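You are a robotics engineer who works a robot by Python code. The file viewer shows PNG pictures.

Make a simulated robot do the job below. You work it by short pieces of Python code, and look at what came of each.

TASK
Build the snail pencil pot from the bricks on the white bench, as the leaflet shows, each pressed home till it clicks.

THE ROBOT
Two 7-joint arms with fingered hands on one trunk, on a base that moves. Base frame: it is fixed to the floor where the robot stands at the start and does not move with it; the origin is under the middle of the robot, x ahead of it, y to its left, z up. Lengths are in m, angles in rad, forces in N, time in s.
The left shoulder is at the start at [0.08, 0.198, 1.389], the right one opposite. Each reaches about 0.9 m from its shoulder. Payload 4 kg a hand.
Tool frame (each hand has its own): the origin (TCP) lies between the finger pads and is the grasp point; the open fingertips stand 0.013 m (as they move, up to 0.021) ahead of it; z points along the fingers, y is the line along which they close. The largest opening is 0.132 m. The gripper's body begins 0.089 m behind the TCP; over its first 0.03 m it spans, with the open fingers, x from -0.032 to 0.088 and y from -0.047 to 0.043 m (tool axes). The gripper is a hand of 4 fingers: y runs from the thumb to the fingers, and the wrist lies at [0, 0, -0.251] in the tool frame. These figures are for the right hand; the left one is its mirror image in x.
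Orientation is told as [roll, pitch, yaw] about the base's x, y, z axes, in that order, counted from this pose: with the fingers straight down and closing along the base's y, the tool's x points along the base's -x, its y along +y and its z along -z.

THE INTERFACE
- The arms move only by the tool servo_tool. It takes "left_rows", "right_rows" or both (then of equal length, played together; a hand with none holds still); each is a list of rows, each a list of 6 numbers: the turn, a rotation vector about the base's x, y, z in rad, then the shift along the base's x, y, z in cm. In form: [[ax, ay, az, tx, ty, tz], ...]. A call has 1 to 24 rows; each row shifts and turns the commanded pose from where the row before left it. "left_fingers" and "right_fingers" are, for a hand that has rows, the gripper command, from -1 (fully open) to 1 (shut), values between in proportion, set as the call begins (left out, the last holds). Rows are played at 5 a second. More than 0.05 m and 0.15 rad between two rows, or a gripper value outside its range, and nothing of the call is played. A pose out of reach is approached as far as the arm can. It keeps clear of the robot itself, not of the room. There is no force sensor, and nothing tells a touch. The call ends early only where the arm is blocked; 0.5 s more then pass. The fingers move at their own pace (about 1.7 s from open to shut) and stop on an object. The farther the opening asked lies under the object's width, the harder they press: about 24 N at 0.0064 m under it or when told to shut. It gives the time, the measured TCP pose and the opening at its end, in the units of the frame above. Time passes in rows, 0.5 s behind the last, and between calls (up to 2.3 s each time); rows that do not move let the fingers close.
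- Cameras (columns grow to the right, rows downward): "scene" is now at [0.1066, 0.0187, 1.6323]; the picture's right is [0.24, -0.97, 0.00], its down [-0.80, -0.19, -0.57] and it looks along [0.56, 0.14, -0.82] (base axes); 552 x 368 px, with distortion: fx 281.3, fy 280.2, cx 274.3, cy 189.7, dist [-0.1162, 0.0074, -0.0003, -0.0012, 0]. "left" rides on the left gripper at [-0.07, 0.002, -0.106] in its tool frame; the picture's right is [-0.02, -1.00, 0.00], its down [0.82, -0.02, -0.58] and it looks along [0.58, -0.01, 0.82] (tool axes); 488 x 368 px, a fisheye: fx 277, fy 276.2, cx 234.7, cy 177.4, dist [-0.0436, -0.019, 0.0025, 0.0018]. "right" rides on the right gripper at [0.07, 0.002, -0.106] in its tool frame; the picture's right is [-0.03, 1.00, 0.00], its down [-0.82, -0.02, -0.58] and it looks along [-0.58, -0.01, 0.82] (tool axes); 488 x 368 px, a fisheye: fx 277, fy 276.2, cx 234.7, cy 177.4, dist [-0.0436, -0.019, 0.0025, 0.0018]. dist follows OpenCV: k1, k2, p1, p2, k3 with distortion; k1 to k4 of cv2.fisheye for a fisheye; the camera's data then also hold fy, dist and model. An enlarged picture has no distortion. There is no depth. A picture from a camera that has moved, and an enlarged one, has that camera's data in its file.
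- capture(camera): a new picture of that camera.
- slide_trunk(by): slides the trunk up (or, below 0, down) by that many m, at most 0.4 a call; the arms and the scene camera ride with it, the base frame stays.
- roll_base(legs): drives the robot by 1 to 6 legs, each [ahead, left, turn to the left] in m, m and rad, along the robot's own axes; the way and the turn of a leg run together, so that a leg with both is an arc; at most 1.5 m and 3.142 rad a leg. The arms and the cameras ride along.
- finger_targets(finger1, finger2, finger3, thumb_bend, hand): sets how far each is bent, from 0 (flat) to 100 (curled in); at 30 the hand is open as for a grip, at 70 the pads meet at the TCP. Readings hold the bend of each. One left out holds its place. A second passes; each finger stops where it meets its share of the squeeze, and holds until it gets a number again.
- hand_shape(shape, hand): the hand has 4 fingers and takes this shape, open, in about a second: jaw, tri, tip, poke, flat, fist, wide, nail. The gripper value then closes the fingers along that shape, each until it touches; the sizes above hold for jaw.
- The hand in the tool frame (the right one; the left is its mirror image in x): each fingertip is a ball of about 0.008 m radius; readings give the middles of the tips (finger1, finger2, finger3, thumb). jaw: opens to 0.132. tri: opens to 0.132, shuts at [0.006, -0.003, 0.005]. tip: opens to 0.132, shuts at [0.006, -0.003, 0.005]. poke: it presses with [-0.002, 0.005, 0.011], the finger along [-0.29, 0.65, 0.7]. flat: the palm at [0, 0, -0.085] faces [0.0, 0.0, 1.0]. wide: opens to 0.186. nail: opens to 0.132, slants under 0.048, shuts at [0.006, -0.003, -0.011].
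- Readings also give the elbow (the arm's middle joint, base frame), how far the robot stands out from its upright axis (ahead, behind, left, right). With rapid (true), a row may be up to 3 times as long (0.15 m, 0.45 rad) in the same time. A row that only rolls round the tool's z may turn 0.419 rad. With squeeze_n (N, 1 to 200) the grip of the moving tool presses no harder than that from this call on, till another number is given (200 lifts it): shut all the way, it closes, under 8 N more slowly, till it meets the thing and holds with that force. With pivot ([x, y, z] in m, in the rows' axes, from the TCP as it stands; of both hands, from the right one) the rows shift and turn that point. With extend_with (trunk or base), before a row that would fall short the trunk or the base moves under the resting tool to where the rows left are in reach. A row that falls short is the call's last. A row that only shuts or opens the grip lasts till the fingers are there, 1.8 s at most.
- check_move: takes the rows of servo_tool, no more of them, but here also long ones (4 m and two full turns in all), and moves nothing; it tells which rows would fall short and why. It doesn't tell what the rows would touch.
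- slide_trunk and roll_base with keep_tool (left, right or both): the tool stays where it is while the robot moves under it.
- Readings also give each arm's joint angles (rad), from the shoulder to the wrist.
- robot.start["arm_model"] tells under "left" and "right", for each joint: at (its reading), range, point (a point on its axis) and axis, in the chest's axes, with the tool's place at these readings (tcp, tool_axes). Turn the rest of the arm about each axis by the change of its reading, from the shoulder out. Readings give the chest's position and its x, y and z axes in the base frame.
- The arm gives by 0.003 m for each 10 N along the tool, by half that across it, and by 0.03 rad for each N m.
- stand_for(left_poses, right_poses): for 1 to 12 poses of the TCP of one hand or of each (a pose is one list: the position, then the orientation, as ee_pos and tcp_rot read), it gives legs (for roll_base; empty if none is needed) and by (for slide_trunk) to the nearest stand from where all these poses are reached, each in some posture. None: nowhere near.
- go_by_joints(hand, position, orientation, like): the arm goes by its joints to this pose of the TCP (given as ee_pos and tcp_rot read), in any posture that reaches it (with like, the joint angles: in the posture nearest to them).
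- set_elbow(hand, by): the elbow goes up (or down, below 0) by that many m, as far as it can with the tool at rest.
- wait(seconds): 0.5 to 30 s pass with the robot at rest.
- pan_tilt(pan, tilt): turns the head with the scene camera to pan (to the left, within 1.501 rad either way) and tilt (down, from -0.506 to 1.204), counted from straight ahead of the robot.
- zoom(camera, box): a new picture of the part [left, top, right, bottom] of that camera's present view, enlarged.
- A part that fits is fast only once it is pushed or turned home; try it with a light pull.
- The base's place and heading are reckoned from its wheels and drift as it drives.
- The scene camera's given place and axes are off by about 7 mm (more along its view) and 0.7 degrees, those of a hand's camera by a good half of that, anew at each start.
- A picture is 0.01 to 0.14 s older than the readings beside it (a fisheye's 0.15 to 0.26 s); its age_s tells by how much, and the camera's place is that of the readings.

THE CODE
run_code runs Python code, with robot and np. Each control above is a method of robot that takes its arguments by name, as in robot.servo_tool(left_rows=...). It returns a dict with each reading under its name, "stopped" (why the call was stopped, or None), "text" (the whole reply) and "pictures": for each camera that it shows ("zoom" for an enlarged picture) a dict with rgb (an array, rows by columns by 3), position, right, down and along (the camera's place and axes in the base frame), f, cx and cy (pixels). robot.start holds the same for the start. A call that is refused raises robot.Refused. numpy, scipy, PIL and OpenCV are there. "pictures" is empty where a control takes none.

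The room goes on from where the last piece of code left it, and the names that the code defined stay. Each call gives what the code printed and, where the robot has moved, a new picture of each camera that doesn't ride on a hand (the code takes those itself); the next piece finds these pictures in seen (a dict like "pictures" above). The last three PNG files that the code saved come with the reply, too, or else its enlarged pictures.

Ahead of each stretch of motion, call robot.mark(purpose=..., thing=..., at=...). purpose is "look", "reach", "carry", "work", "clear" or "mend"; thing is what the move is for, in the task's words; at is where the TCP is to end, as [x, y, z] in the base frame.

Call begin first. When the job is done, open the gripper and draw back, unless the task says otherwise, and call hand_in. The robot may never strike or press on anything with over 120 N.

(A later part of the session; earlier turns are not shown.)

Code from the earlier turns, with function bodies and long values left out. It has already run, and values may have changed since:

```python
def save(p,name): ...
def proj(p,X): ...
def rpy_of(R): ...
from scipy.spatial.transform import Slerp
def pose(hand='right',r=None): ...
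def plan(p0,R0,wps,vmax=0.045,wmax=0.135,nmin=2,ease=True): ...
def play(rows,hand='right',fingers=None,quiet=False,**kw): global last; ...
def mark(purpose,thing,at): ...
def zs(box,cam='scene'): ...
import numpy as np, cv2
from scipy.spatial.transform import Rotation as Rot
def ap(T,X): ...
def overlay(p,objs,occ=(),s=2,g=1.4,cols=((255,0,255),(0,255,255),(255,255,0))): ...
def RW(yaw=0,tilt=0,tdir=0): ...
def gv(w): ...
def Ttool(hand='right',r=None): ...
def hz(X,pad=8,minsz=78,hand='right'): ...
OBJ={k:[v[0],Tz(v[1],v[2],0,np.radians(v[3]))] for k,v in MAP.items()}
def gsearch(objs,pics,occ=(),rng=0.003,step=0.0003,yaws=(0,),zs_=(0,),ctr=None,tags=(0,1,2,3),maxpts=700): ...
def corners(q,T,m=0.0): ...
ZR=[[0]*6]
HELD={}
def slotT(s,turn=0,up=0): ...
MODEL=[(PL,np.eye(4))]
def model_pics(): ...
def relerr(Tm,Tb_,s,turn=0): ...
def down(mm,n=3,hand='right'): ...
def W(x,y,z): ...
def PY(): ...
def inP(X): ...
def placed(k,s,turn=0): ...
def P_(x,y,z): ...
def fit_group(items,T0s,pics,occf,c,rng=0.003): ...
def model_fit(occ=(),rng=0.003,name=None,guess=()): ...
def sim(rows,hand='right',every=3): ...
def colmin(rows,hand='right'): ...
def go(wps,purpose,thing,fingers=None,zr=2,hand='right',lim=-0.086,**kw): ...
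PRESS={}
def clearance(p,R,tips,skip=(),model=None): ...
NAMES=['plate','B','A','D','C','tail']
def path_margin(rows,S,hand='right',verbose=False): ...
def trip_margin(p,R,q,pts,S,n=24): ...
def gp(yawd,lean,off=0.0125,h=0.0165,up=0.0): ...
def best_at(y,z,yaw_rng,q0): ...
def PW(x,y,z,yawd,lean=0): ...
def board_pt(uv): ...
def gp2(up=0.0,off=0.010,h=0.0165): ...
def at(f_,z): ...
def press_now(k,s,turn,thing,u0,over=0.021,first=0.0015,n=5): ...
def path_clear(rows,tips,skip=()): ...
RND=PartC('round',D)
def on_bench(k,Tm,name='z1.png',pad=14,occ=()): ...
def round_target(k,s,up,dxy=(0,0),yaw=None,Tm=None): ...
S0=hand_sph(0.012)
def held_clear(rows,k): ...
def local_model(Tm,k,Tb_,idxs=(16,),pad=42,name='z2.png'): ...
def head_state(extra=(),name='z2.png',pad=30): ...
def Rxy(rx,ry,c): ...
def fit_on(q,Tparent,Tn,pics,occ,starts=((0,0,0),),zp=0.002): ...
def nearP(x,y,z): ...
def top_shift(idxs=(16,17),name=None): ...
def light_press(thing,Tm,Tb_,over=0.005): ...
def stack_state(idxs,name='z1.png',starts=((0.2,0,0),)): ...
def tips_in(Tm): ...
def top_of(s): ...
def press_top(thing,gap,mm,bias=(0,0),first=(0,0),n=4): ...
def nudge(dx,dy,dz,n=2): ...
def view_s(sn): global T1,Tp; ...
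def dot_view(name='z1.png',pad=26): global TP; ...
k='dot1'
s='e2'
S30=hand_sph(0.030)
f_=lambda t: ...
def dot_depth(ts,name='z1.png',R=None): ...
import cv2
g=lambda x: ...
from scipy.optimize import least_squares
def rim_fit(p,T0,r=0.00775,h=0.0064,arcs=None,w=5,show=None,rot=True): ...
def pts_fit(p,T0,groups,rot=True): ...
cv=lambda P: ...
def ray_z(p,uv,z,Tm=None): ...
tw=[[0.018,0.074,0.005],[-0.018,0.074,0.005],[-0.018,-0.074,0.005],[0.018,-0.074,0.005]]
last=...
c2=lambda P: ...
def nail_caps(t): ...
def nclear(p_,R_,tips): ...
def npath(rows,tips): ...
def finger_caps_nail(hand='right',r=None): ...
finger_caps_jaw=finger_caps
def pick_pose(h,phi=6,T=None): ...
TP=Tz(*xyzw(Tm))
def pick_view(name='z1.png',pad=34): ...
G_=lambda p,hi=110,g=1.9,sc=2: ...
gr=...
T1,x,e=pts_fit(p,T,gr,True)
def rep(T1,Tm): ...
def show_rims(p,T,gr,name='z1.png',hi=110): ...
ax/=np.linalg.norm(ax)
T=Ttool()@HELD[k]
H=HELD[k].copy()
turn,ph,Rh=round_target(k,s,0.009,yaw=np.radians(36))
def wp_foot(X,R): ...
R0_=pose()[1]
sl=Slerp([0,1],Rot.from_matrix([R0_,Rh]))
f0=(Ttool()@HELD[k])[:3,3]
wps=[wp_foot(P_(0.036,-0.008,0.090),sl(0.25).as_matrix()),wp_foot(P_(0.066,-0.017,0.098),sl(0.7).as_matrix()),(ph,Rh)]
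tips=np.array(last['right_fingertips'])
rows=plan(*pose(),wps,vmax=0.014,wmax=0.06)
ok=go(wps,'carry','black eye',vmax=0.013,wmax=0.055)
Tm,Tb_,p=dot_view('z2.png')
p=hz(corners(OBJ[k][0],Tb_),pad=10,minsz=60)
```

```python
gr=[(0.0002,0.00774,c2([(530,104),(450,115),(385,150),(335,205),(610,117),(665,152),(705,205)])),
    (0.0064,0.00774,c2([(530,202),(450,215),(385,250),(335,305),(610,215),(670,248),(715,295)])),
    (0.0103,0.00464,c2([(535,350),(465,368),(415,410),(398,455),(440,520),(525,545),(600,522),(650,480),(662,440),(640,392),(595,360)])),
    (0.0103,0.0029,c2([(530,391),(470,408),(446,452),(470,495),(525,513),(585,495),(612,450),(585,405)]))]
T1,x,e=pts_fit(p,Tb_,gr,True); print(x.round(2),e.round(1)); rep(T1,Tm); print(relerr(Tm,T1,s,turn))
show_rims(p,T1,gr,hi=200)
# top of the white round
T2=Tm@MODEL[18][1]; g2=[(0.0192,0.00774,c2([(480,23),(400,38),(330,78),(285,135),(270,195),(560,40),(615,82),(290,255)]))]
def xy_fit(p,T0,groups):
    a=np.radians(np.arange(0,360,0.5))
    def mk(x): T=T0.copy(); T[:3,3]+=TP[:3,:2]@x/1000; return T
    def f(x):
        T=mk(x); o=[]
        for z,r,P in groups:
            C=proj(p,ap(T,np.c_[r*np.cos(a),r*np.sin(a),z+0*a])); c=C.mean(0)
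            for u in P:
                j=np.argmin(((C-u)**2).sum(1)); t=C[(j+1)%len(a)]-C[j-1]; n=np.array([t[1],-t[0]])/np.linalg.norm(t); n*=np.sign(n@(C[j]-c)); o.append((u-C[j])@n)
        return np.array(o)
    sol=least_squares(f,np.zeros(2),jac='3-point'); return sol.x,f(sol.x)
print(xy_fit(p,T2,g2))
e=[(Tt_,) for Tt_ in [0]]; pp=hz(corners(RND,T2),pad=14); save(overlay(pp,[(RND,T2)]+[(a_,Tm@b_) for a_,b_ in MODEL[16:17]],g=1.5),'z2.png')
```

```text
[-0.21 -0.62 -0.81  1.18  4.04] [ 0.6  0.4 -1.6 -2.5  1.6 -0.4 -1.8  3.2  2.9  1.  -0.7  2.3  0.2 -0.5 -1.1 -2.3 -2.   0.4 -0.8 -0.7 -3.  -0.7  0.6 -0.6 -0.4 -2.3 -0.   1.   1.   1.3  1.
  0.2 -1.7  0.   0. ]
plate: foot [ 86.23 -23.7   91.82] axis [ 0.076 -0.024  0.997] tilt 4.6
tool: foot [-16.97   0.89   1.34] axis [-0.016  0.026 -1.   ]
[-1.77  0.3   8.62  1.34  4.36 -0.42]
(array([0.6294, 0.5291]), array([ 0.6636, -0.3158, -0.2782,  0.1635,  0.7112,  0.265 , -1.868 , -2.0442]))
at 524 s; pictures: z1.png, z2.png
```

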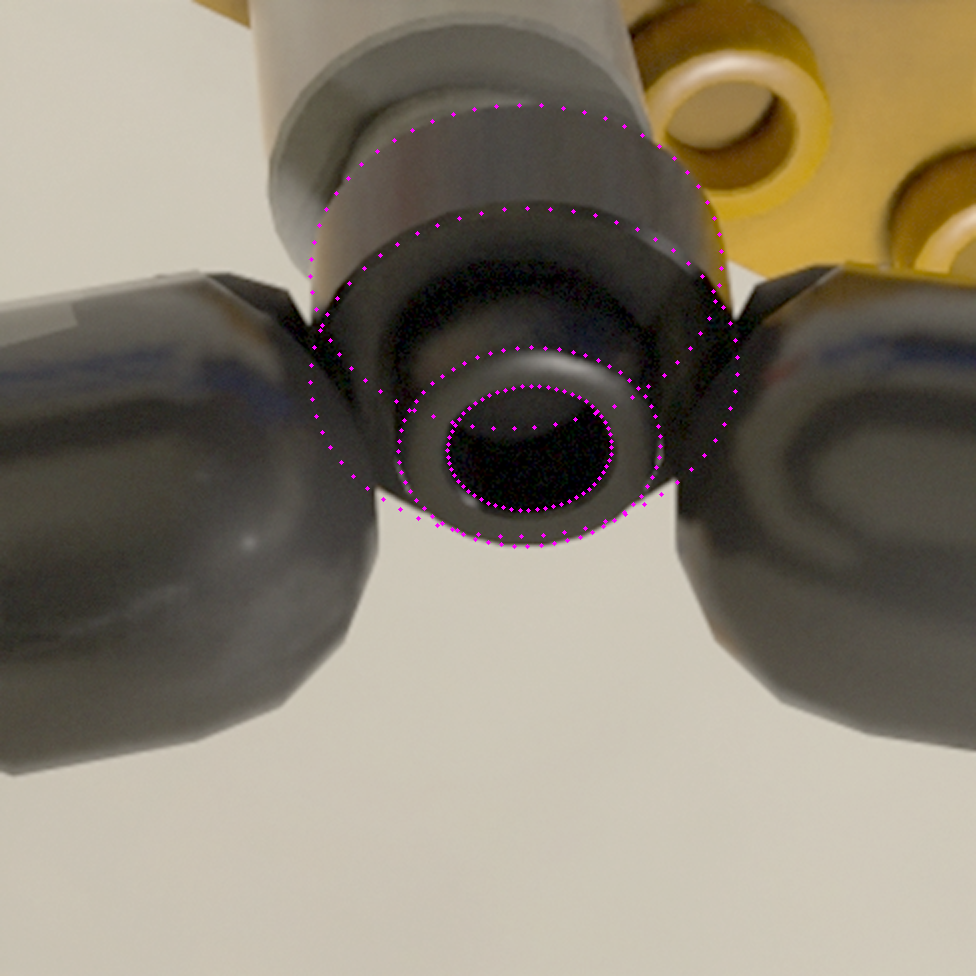

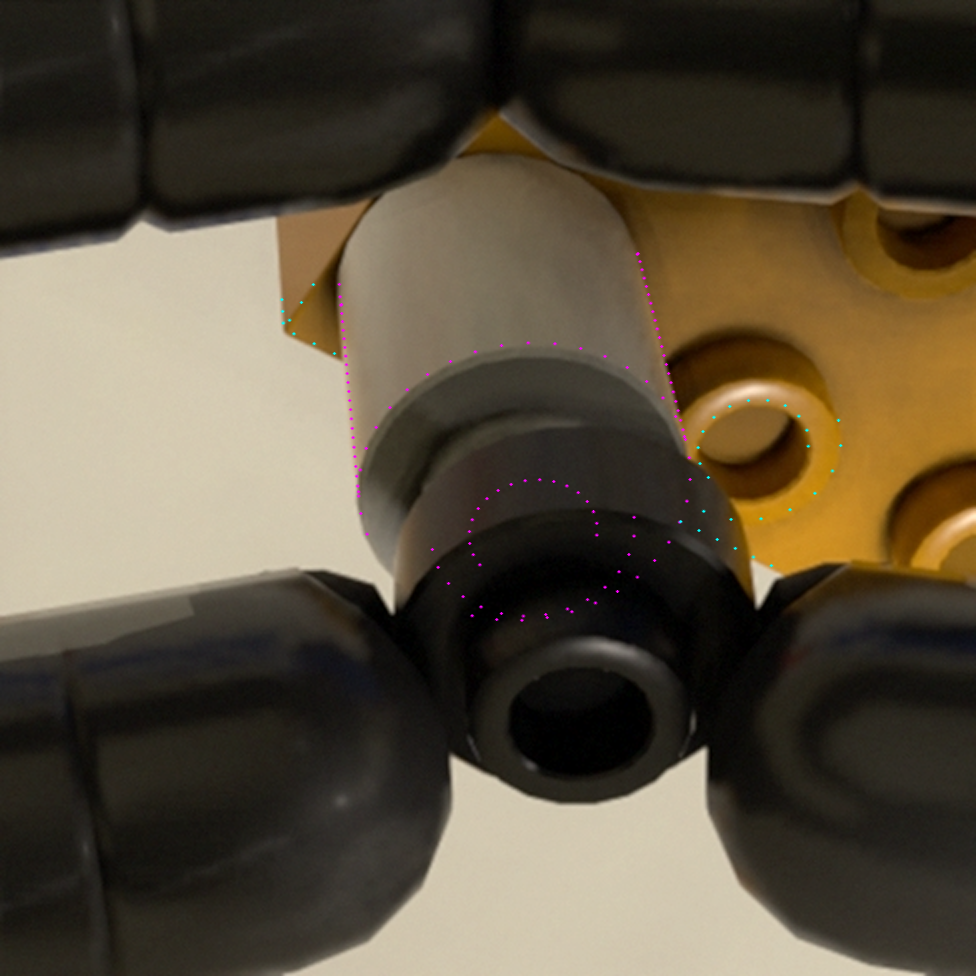

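```python
HELD[k]=np.linalg.inv(Ttool())@T1
yw=rpy_of(pose()[1])[2]-PY()
turn,ph,Rh=round_target(k,s,0.0052,dxy=(0.0002,0.0002),yaw=yw,Tm=Tm); print(turn,((ph-pose()[0])*1000).round(2),np.degrees(Rot.from_matrix(Rh@pose()[1].T).as_rotvec()).round(2))
ok=go([(ph,Rh)],'carry','black eye',vmax=0.002,wmax=0.03); print(ok,last['right_fingertips'])
Tm,Tb_,p=dot_view('z2.png')
p=hz(corners(OBJ[k][0],Tb_),pad=10,minsz=60); show_rims(p,Tb_,gr,hi=200)
```

```text
357.0 [ 0.96  1.69 -4.21] [ 3.41 -3.03  0.42]
rows 4 col 0.046 ikerr 0.0000 every row is in reach
t 525.7 pos [0.8106, 0.1595, 0.8878] rot [0.028, -0.018, 1.747] open 0.0036 q [0.911, 0.567, 0.154, 0.935, 2.489, 2.046, 0.045] elbow [0.6274, -0.0877, 1.1511] chest [0.3164, -0.3892, 1.3953] stopped None
True [[0.0182, 0.004, -0.0111], [-0.018, 0.0145, -0.0108], [-0.0172, -0.0115, -0.0105], [0.0178, -0.0086, -0.0118]]
model s 0.534 n 2372 inl 0.89 rms 0.128 moved [-0.95 -0.4  -0.59] [ 0.01  0.1  -0.  ]
off slot [ 0.29  0.79  5.47  0.18 -0.14  0.53] [[0.0182, 0.004, -0.0111], [-0.018, 0.0145, -0.0108], [-0.0172, -0.0115, -0.0105], [0.0178, -0.0086, -0.0118]]
at 526 s; pictures: scene, z2.png, z1.png
```

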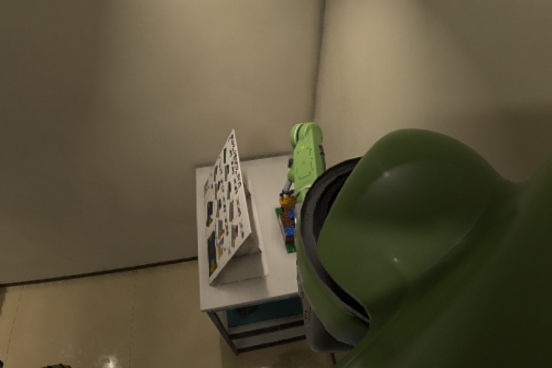

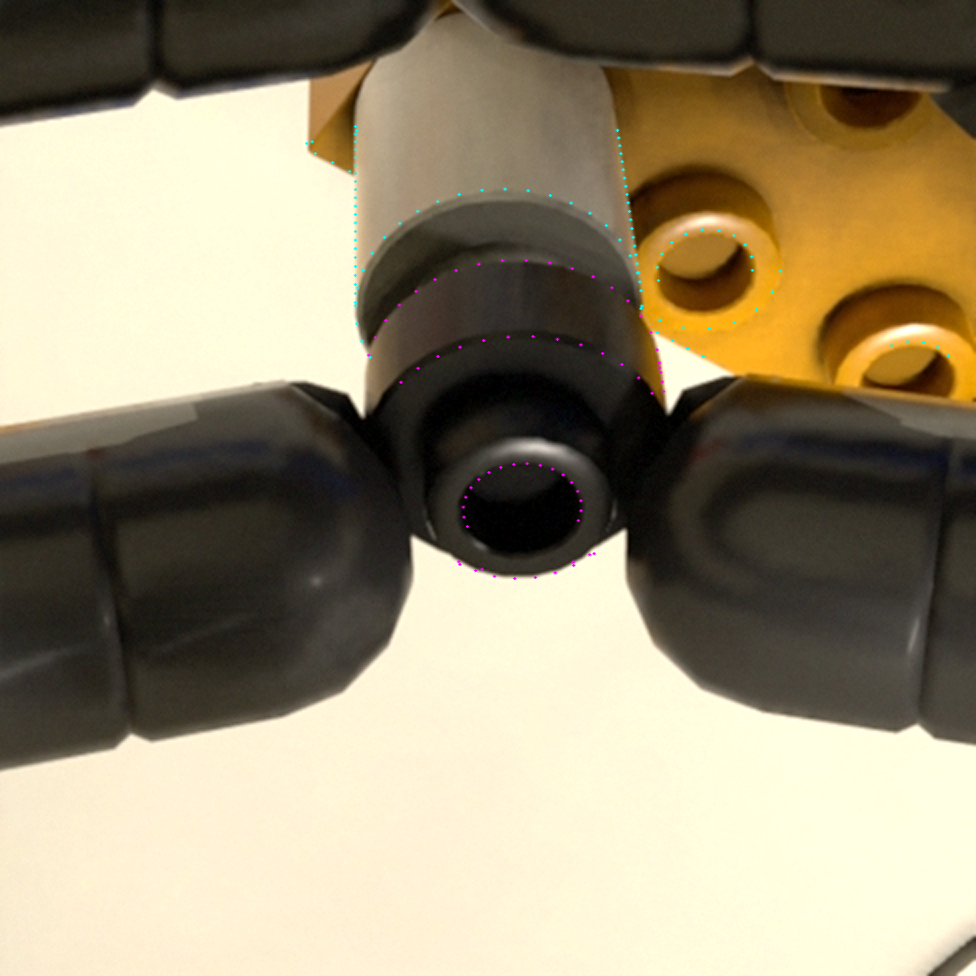

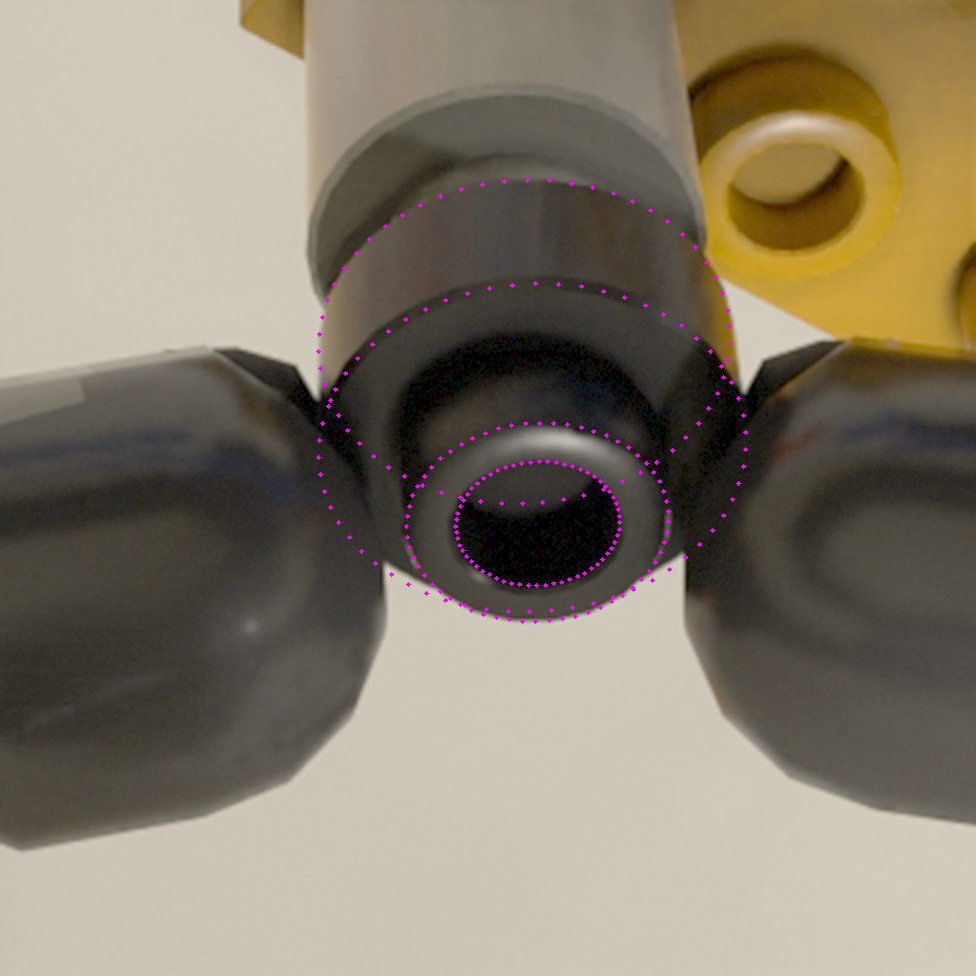

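```python
d=TP[:3,:3]@np.array([-0.15,-0.5,0])/10; z0=pose()[0][2]
mark('carry','black eye',pose()[0]-[0,0,0.0046]); play([[0,0,0,float(d[0]),float(d[1]),-0.08]]+down(3.8,3)+ZR*2)
PRESS['defl']=pose()[0][2]-(z0-0.0046); print('short',PRESS['defl']*1000)
Tm,Tb_,p=dot_view('z2.png')
p=hz(corners(OBJ[k][0],Tb_),pad=10,minsz=60); show_rims(p,Tb_,gr,hi=200)
```

```text
t 527.0 pos [0.8113, 0.16, 0.8854] rot [0.028, -0.02, 1.747] open 0.0037 q [0.911, 0.572, 0.145, 0.929, 2.501, 2.028, 0.054] elbow [0.6274, -0.0877, 1.1511] chest [0.316, -0.3904, 1.3951] stopped None
short 2.1999999999999797
model s 0.533 n 2331 inl 0.89 rms 0.127 moved [ 0.78 -0.22  0.  ] [0.   0.14 0.08]
off slot [ 0.17  0.44  2.56  0.25 -0.27  0.45] [[0.0182, 0.004, -0.0111], [-0.018, 0.014, -0.0119], [-0.0183, -0.0125, -0.0104], [0.0178, -0.0086, -0.0118]]
at 527 s; pictures: scene, z2.png, z1.png
```

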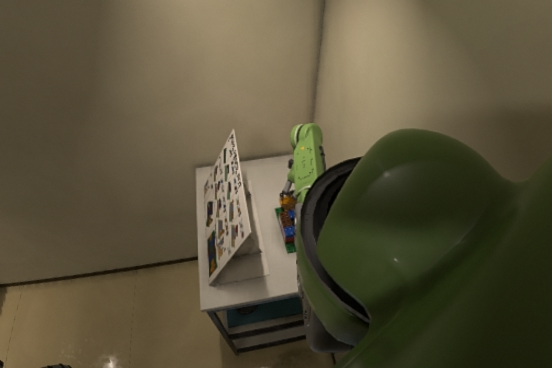

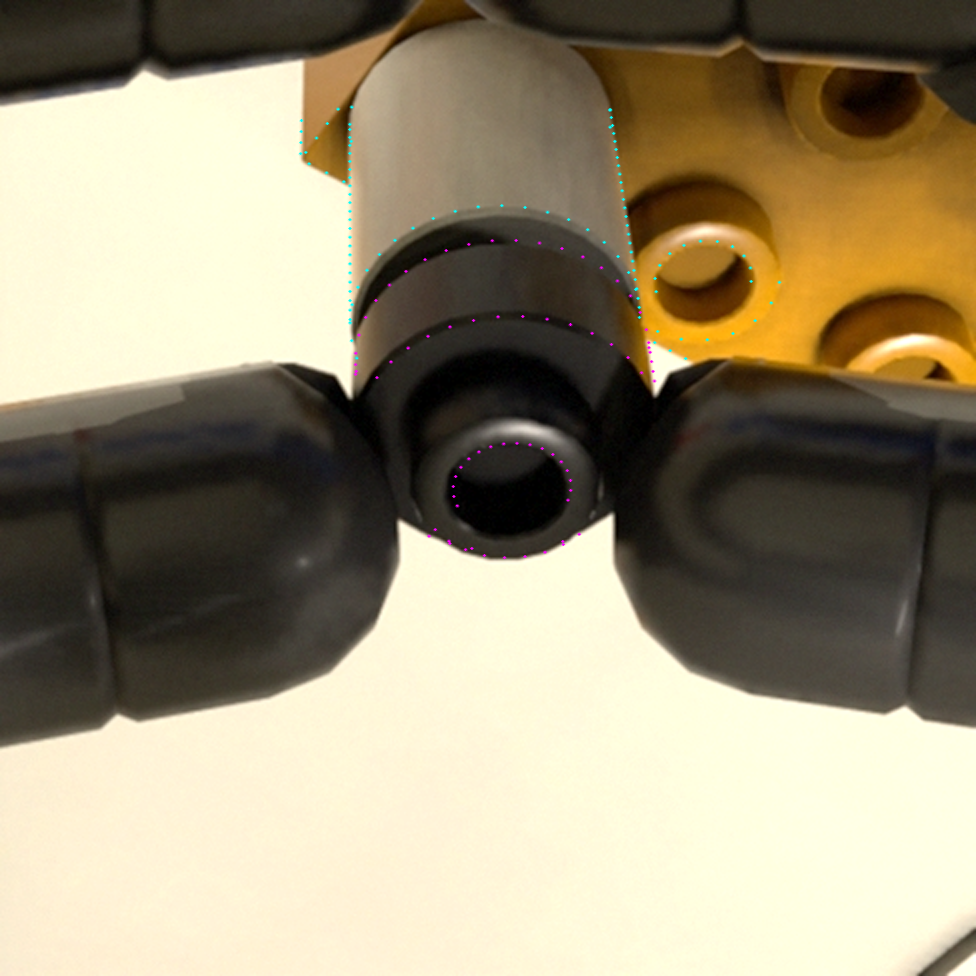

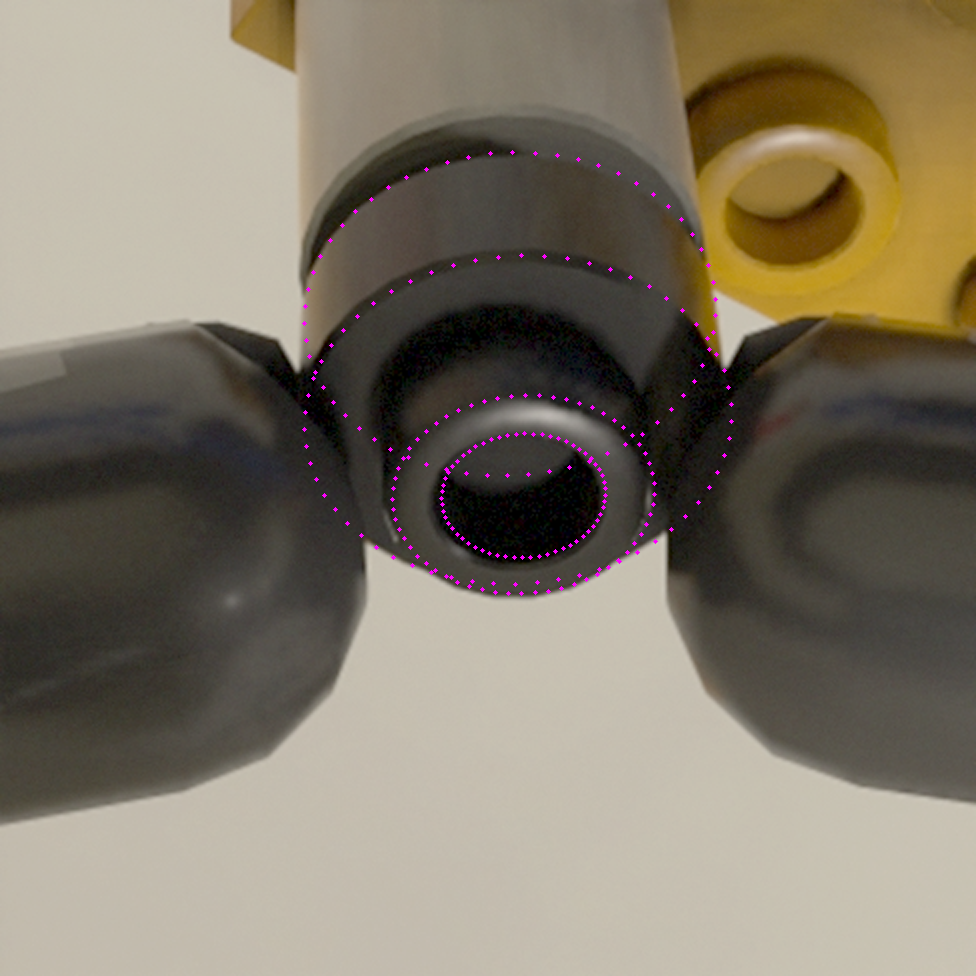

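```python
mark('work','black eye',pose()[0]-[0,0,0.0026]); nudge(-0.2,1.3,-5.0,n=4); print(last['right_fingertips'])
Tm,Tb_,p=dot_view('z2.png')
p=hz(corners(OBJ[k][0],Tb_),pad=10,minsz=60); show_rims(p,Tm@slotT(s,turn),gr,hi=200)
```

```text
t 528.3 pos [0.8111, 0.1611, 0.8828] rot [0.026, -0.021, 1.745] open 0.0038 q [0.911, 0.576, 0.136, 0.923, 2.51, 2.009, 0.066] elbow [0.6278, -0.0891, 1.1515] chest [0.3155, -0.3908, 1.3952] stopped None
load 15
[[0.0182, 0.004, -0.0111], [-0.018, 0.014, -0.0119], [-0.0184, -0.0136, -0.012], [0.0178, -0.0086, -0.0118]]
model s 0.537 n 2297 inl 0.89 rms 0.13 moved [0.87 0.44 0.86] [-0.01  0.11  0.01]
off slot [ 0.29  0.58 -0.93  0.2  -0.36  0.33] [[0.0182, 0.004, -0.0111], [-0.018, 0.014, -0.0119], [-0.0184, -0.0136, -0.012], [0.0178, -0.0086, -0.0118]]
at 528 s; pictures: scene, z2.png, z1.png
```

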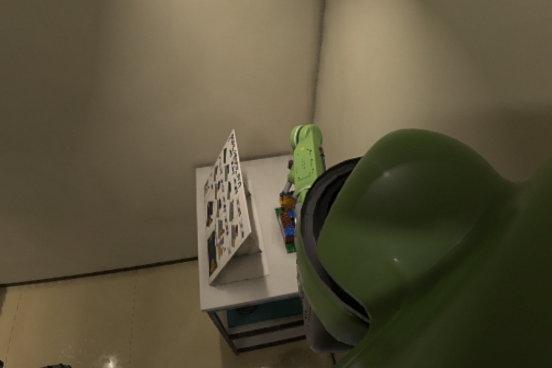

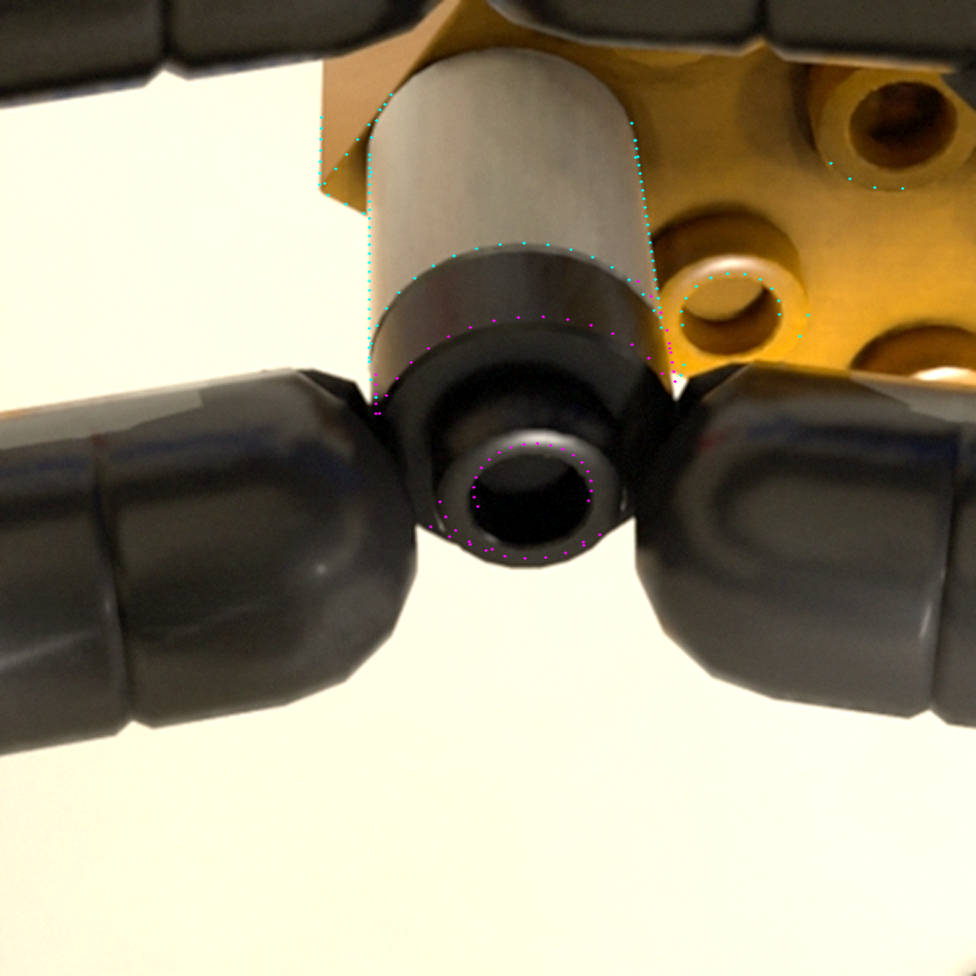

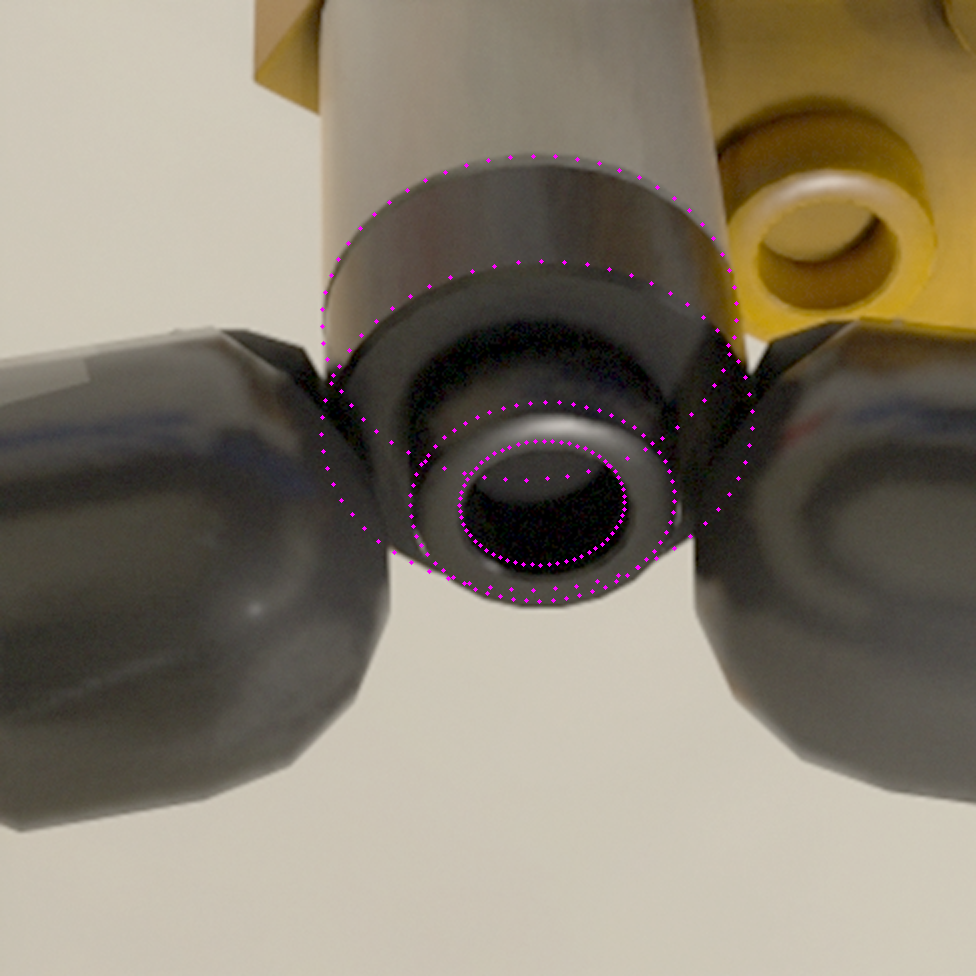

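```python
mark('work','black eye',pose()[0]-[0,0,0.0005]); nudge(-0.1,0.8,-2.6,n=2); print(last['right_fingertips'])
Tm,Tb_,p=dot_view('z2.png')
p=hz(corners(OBJ[k][0],Tb_),pad=10,minsz=60); show_rims(p,Tm@slotT(s,turn),gr,hi=200)
```

```text
t 529.2 pos [0.8094, 0.1606, 0.8816] rot [0.023, -0.024, 1.745] open 0.0042 q [0.909, 0.576, 0.134, 0.923, 2.515, 2.0, 0.072] elbow [0.6261, -0.0858, 1.1514] chest [0.3155, -0.3904, 1.3946] stopped None
load 20
[[0.0182, 0.004, -0.0111], [-0.0178, 0.0139, -0.0132], [-0.0184, -0.0136, -0.012], [0.0178, -0.0086, -0.0118]]
model s 0.538 n 2265 inl 0.9 rms 0.126 moved [-1.18  0.81  0.68] [-0.04  0.09  0.  ]
off slot [ 0.35  1.06 -1.95  0.19 -0.57  0.32] [[0.0182, 0.004, -0.0111], [-0.0178, 0.0139, -0.0132], [-0.0184, -0.0136, -0.012], [0.0178, -0.0086, -0.0118]]
at 529 s; pictures: scene, z2.png, z1.png
```

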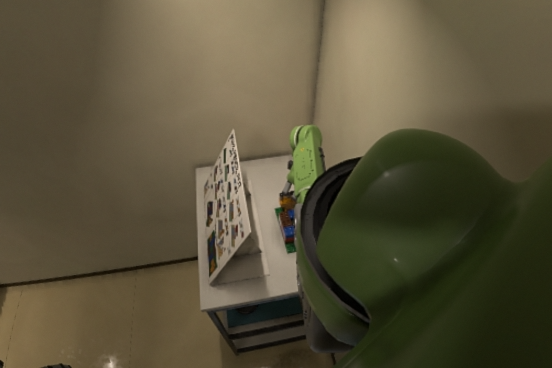

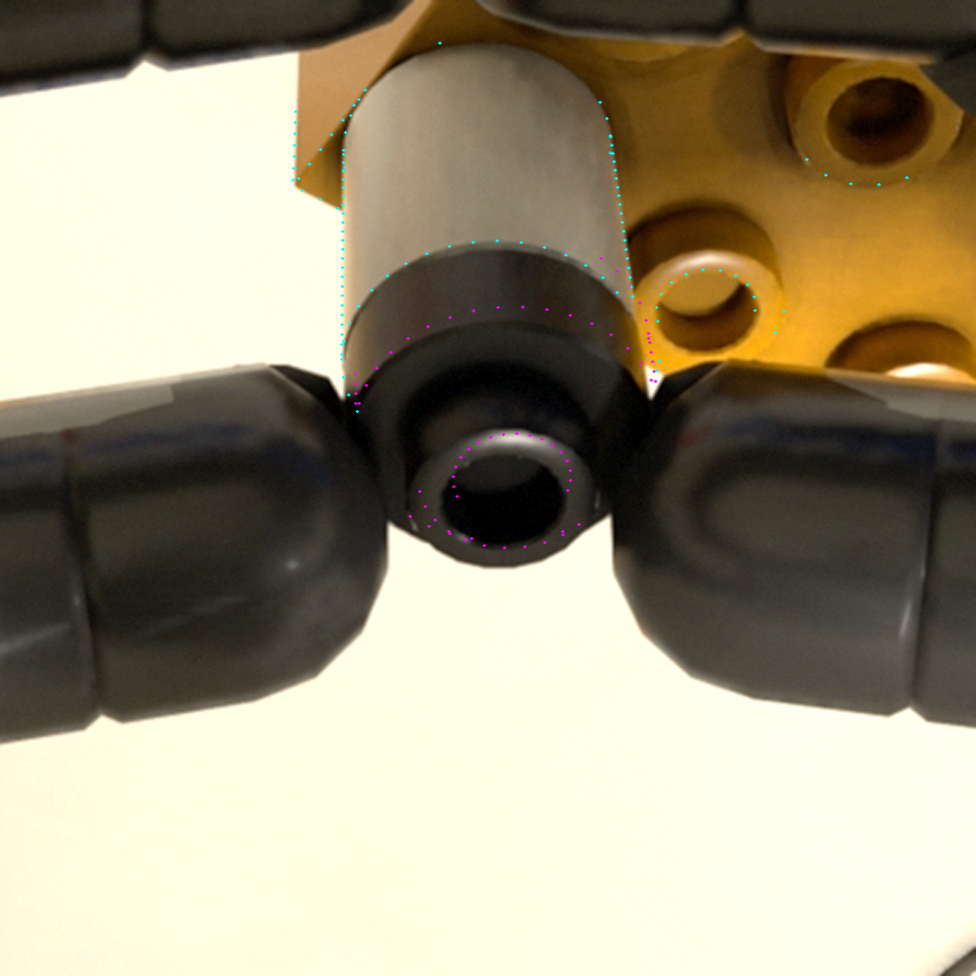

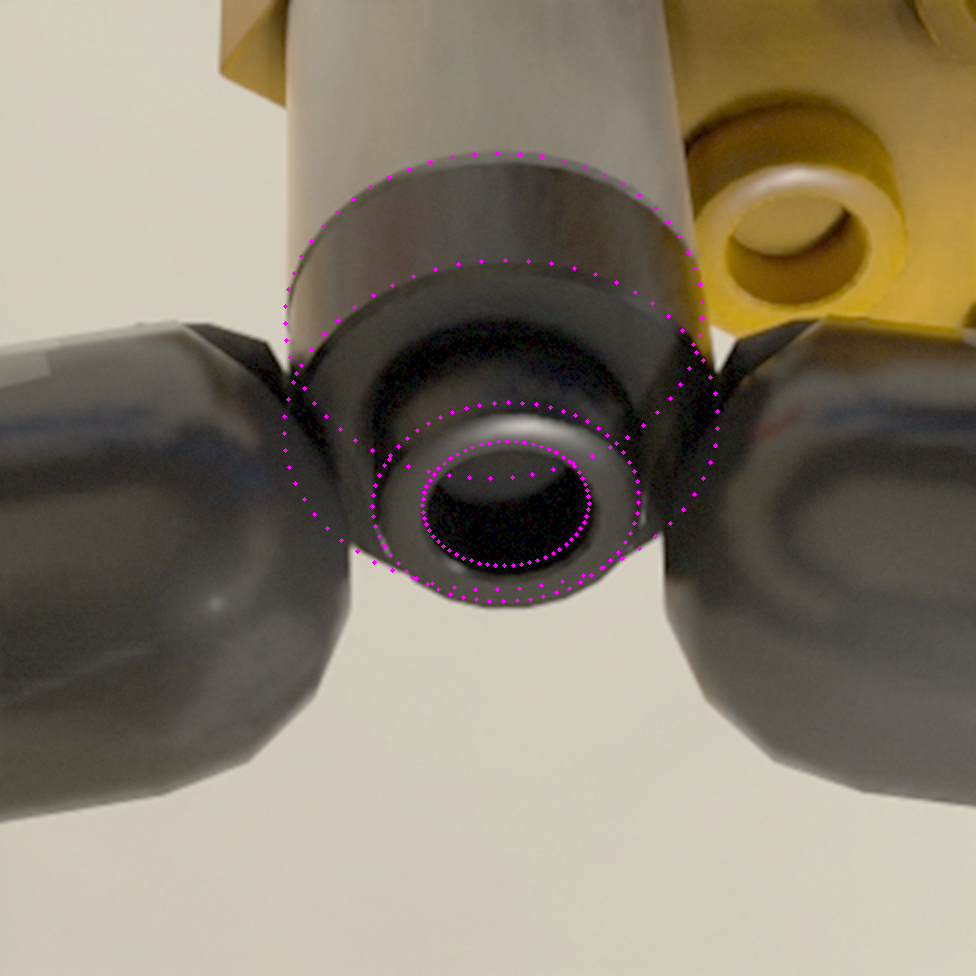

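```python
d=TP[:3,:3]@np.array([0.2,-1.7,0])/10/3; up_=(PRESS['defl']*1000+0.8)/10/3
mark('clear','black eye',pose()[0]+[0,0,0.024]); play([[0,0,0,float(d[0]),float(d[1]),float(up_)]]*3)
play(ZR,fingers=gv(0.030)); print(last['right_fingertips'])
placed(k,s,turn); NAMES.append(s)
play(down(-4,1)+down(-9,1)+down(-9,1)+ZR*2)
T1,Tp=stack_state([20,19,18,17])
p=hz(np.vstack([corners(MODEL[j][0],T1@MODEL[j][1]) for j in (16,19,20)]),pad=8); save(overlay(p,[(a_,T1@b_) for a_,b_ in MODEL[::-1]],g=1.6),'z2.png')
```

```text
t 530.1 pos [0.8099, 0.1593, 0.8833] rot [0.03, -0.02, 1.748] open 0.0038 q [0.911, 0.572, 0.143, 0.927, 2.503, 2.023, 0.058] elbow [0.6261, -0.0858, 1.1514] chest [0.3159, -0.3897, 1.3948] stopped None
t 531.3 pos [0.8102, 0.1589, 0.8835] rot [0.03, -0.02, 1.748] open 0.0285 q [0.911, 0.572, 0.143, 0.927, 2.501, 2.023, 0.058] elbow [0.628, -0.0862, 1.1509] chest [0.316, -0.3898, 1.3949] stopped None
[[0.0182, 0.0228, -0.0117], [-0.0188, 0.0228, -0.011], [-0.0179, -0.0225, -0.0114], [0.0185, -0.023, -0.0108]]
t 532.5 pos [0.8094, 0.1595, 0.9073] rot [0.028, -0.02, 1.748] open 0.0286 q [0.911, 0.546, 0.197, 0.965, 2.445, 2.124, 0.003] elbow [0.6276, -0.0896, 1.1527] chest [0.316, -0.3897, 1.3949] stopped None
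rest 0.540 0.91 | head s 0.545 0.94 0.123 shift [ 0.6   0.52 -1.13]
e2 s 0.603 gap, tilt x, tilt y [ 0.7  -0.56 -0.88] nominal 0.354
Traceback (most recent call last):
  File "code262", line 17, in stack_state
    s2,v2,Tr=fit_on(q,Tp,Tn,[pr],occ,starts=starts); print(NAMES[i],'s %.3f'%s2,'gap, tilt x, tilt y',v2,'nominal %.3f'%score([(q,Tp@Tn)],[pr],occ))
             ~~~~~~^^^^^^^^^^^^^^^^^^^^^^^^^^^^^^^^
  File "code253", line 10, in fit_on
    r=minimize(lambda v:-score([(q,mk(v))],pics,occ),np.array(v0,float),method='Nelder-Mead',options=dict(initial_simplex=np.array(v0,float)+np.vstack([np.zeros(3),np.diag([0.4,0.7,0.7])]),xatol=0.02,fatol=3e-4,maxfev=90))
  File "code253", line 10, in <lambda>
    r=minimize(lambda v:-score([(q,mk(v))],pics,occ),np.array(v0,float),method='Nelder-Mead',options=dict(initial_simplex=np.array(v0,float)+np.vstack([np.zeros(3),np.diag([0.4,0.7,0.7])]),xatol=0.02,fatol=3e-4,maxfev=90))
                         ~~~~~^^^^^^^^^^^^^^^^^^^^^^
  File "code56", line 2, in score
    def score(objs,pics,occ=(),tags=(0,1,2,3)): return float(gsearch(objs,pics,occ,0,1,tags=tags,maxpts=5000)[1])
                                                             ~~~~~~~^^^^^^^^^^^^^^^^^^^^^^^^^^^^^^^^^^^^^^^^^
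AttributeError: 'int' object has no attribute 'argmax'
at 533 s; pictures: scene, 1768_zoom.png, 1769_zoom.png, 1770_zoom.png
```

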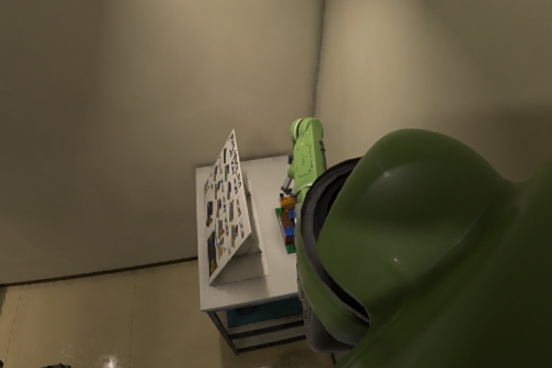

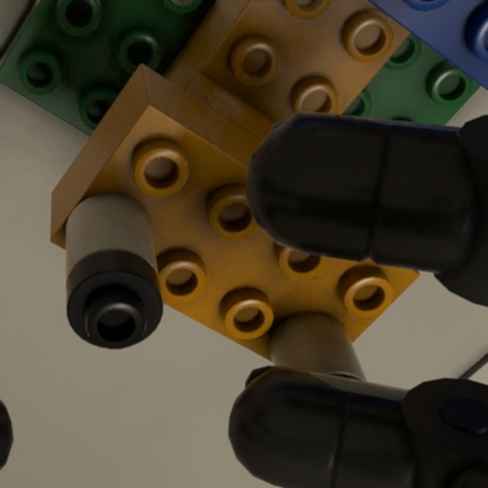

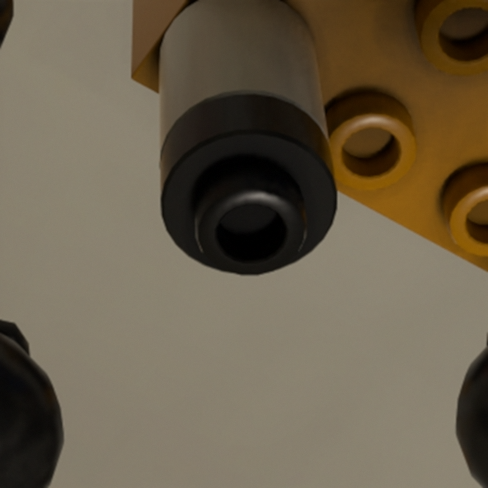

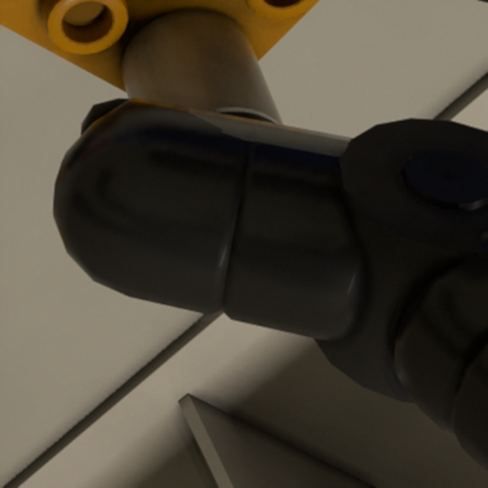

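```python
def shifts(idxs,name=None):
    pics=model_pics(); c=pose()[0]*[1,1,0]+[0,0,TP[2,3]]
    sm,T1,i2=fit_group(MODEL[:15],[TP],pics,lambda T:[(a_,T@b_) for a_,b_ in MODEL[15:]],c); print('rest %.3f'%sm,i2['inl'],i2['rms'])
    for i in idxs:
        q,Tn=MODEL[i]; occ=[(a_,T1@b_) for j,(a_,b_) in enumerate(MODEL) if j!=i]
        try:
            p=hz(corners(q,T1@Tn),pad=12); d0,s_=gsearch([(q,T1@Tn)],[p],occ,0.0012,0.00005,(0,),(0,))
            print(NAMES[i],'s %.3f'%s_,'shift',(((np.linalg.inv(T1)@d0@T1@Tn)[:3,3]-Tn[:3,3])*1000).round(2))
        except Exception as e: print(NAMES[i],'not seen')
    return T1
T1=shifts([16,18,20,17])
p=hz(np.vstack([corners(MODEL[j][0],T1@MODEL[j][1]) for j in (18,20)]),pad=16); save(overlay(p,[(a_,T1@b_) for a_,b_ in MODEL[::-1]],g=1.8),'z2.png')
p=hz(np.vstack([corners(MODEL[j][0],T1@MODEL[j][1]) for j in (16,19,20)]),pad=8); save(overlay(p,[(a_,T1@b_) for a_,b_ in MODEL[::-1]],g=1.6),'z1.png')
```

```text
rest 0.545 0.91 0.124
head s 0.545 shift [ 0.14  0.17 -0.  ]
s2 s 0.536 shift [ 0.35  0.32 -0.  ]
e2 s 0.608 shift [ 0.17  0.35 -0.  ]
s1 s 0.449 shift [ 0.14  0.29 -0.  ]
at 533 s; pictures: z2.png, z1.png
```

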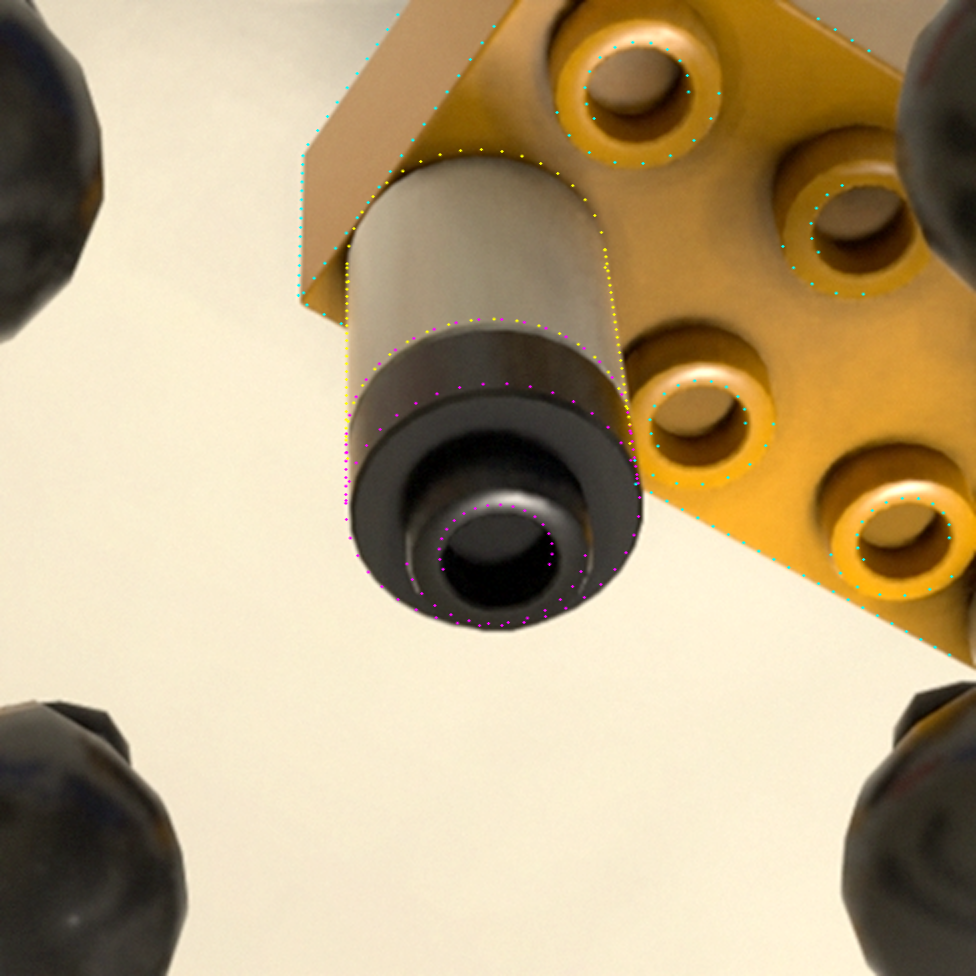

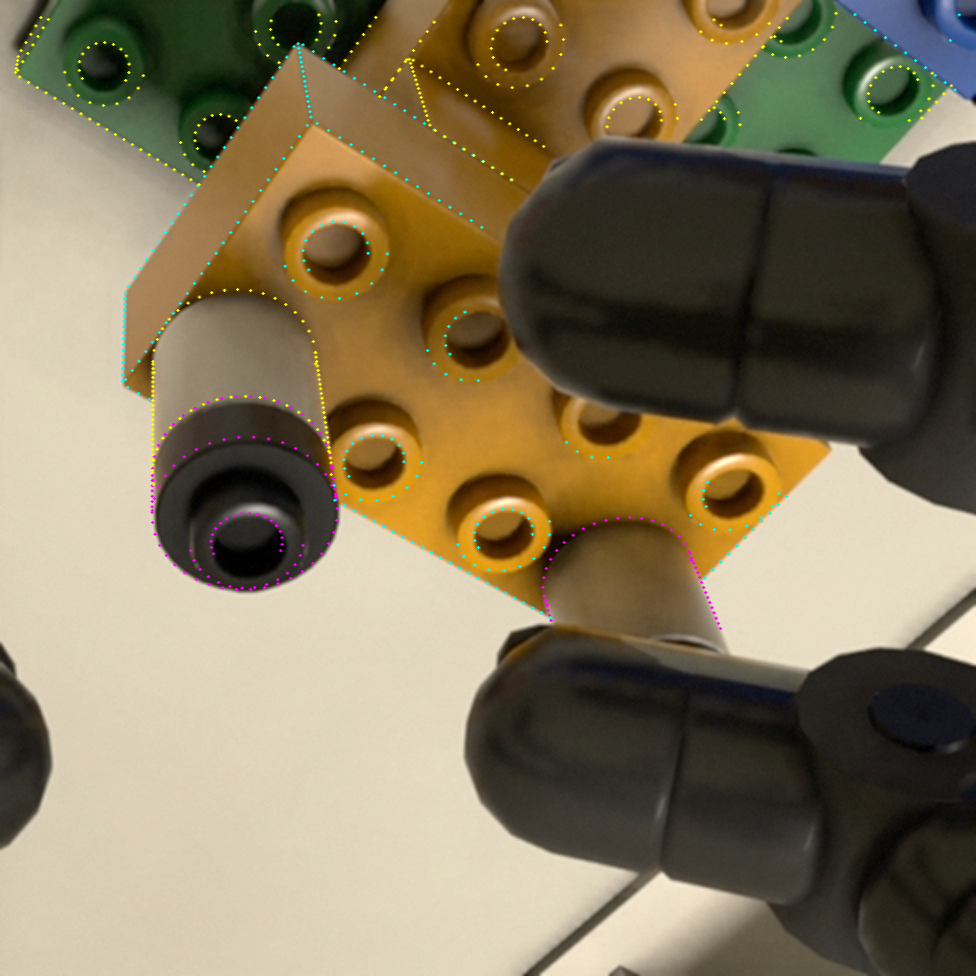

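```python
R0_=pose()[1]; Re=RW(np.radians(10),np.radians(12),0); sl=Slerp([0,1],Rot.from_matrix([R0_,Re])); p0=inP(pose()[0])
wps=[(W(p0[0]-0.008,p0[1]+0.002,0.150),sl(0.12).as_matrix()),(W(0.09,-0.035,0.195),sl(0.55).as_matrix()),(W(0.0,-0.02,0.205),Re)]
rows=plan(*pose(),wps,vmax=0.035); print(len(rows),path_margin(rows,S0),path_clear(rows,tw),colmin(rows,'right')[:2]); sim(rows)
print([ (y_,min(c[2] for c in clearance(*pose(),[[0.018,y_,0.013],[-0.018,y_,0.013],[-0.018,-y_,0.013],[0.018,-y_,0.013]]))) for y_ in (0.035,0.045,0.06)])
```

```text
8 (68.7, 0, {'board': (106.2, 81), 'gusset': (142.4, 84), 'wall': (68.7, 62), 'bench': (103.7, 36)}) (np.float64(34.0), 0, ('f2', 'M19', np.float64(34.0))) (np.float64(-0.040954943941451), np.float64(2.6052952447735884e-06))
0 [ 0.167 -0.047  0.127] wrist [ 0.165 -0.056  0.378] [ 0.91  0.51  0.25  1.01  2.39  2.21 -0.02] 0.0 0.0 col 0.041
3 [ 0.104 -0.037  0.191] wrist [ 0.078 -0.045  0.441] [ 0.92  0.12  0.6   1.35  2.13  2.61 -0.11] 0.0 0.0 col 0.002
6 [ 0.014 -0.022  0.205] wrist [-0.035 -0.024  0.451] [ 0.94 -0.27  0.73  1.75  2.04  2.71  0.  ] 0.0 0.0 col -0.036
7 [ 0.    -0.02   0.205] wrist [-0.052 -0.02   0.451] [ 0.94 -0.32  0.72  1.82  2.04  2.71  0.04] 0.0 0.0 col -0.041
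[(0.035, np.float64(11.8)), (0.045, np.float64(12.2)), (0.06, np.float64(18.6))]
at 533 s; pictures: none, as the robot has not moved
```

```python
ok=go(wps,'clear','snail pencil pot',fingers=-1,vmax=0.035); print(ok,last['right_fingertips'])
finger_caps=finger_caps_jaw
pr=robot.capture(camera='right')['pictures']['right']; save(cv2.resize((255*(pr['rgb']/255.)**(1/1.4)).astype(np.uint8),None,fx=2,fy=2,interpolation=cv2.INTER_CUBIC),'z1.png')
Tm,pics=model_fit()
p=hz(np.vstack([corners(a_,Tm@b_) for a_,b_ in MODEL]),pad=8); save(G_(p,255,1.4),'z2.png')
ps=robot.capture(camera='scene')['pictures']['scene']; uv=proj(ps,np.array([P_(0,0,0.04)]))[0]
pz4=zs([int(uv[0]-60),int(uv[1]-42),int(uv[0]+60),int(uv[1]+38)],'scene'); save(G_(pz4,255,1.4),'z3.png')
import glob,os; print([f for f in sorted(glob.glob('*.png'),key=os.path.getmtime) if 'zoom' not in f and 'scene' not in f][:60])
```

```text
rows 8 col -0.041 ikerr 0.0000 every row is in reach
t 534.8 pos [0.7107, 0.0205, 1.0018] rot [-0.04, -0.2, 1.289] open 0.1299 q [0.937, -0.326, 0.723, 1.805, 2.075, 2.66, 0.073] elbow [0.5133, -0.2323, 1.0953] chest [0.3144, -0.3889, 1.3983] stopped None
True [[0.0183, 0.0734, 0.0048], [-0.018, 0.0742, 0.0047], [-0.0183, -0.0743, 0.005], [0.018, -0.074, 0.0047]]
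model s 0.552 n 3646 inl 0.78 rms 0.141 moved [-0.03 -0.5  -0.36] [-0.06  0.29 -0.05]
['leaf.png', 'p1.png', 'p2.png', 'p3.png', 't.png', 't2.png', 't1.png', 's.png', 'l.png', 'r.png', 'a.png', 'z1.png', 'z2.png', 'z3.png']
at 535 s; pictures: scene, z1.png, z2.png, z3.png
```

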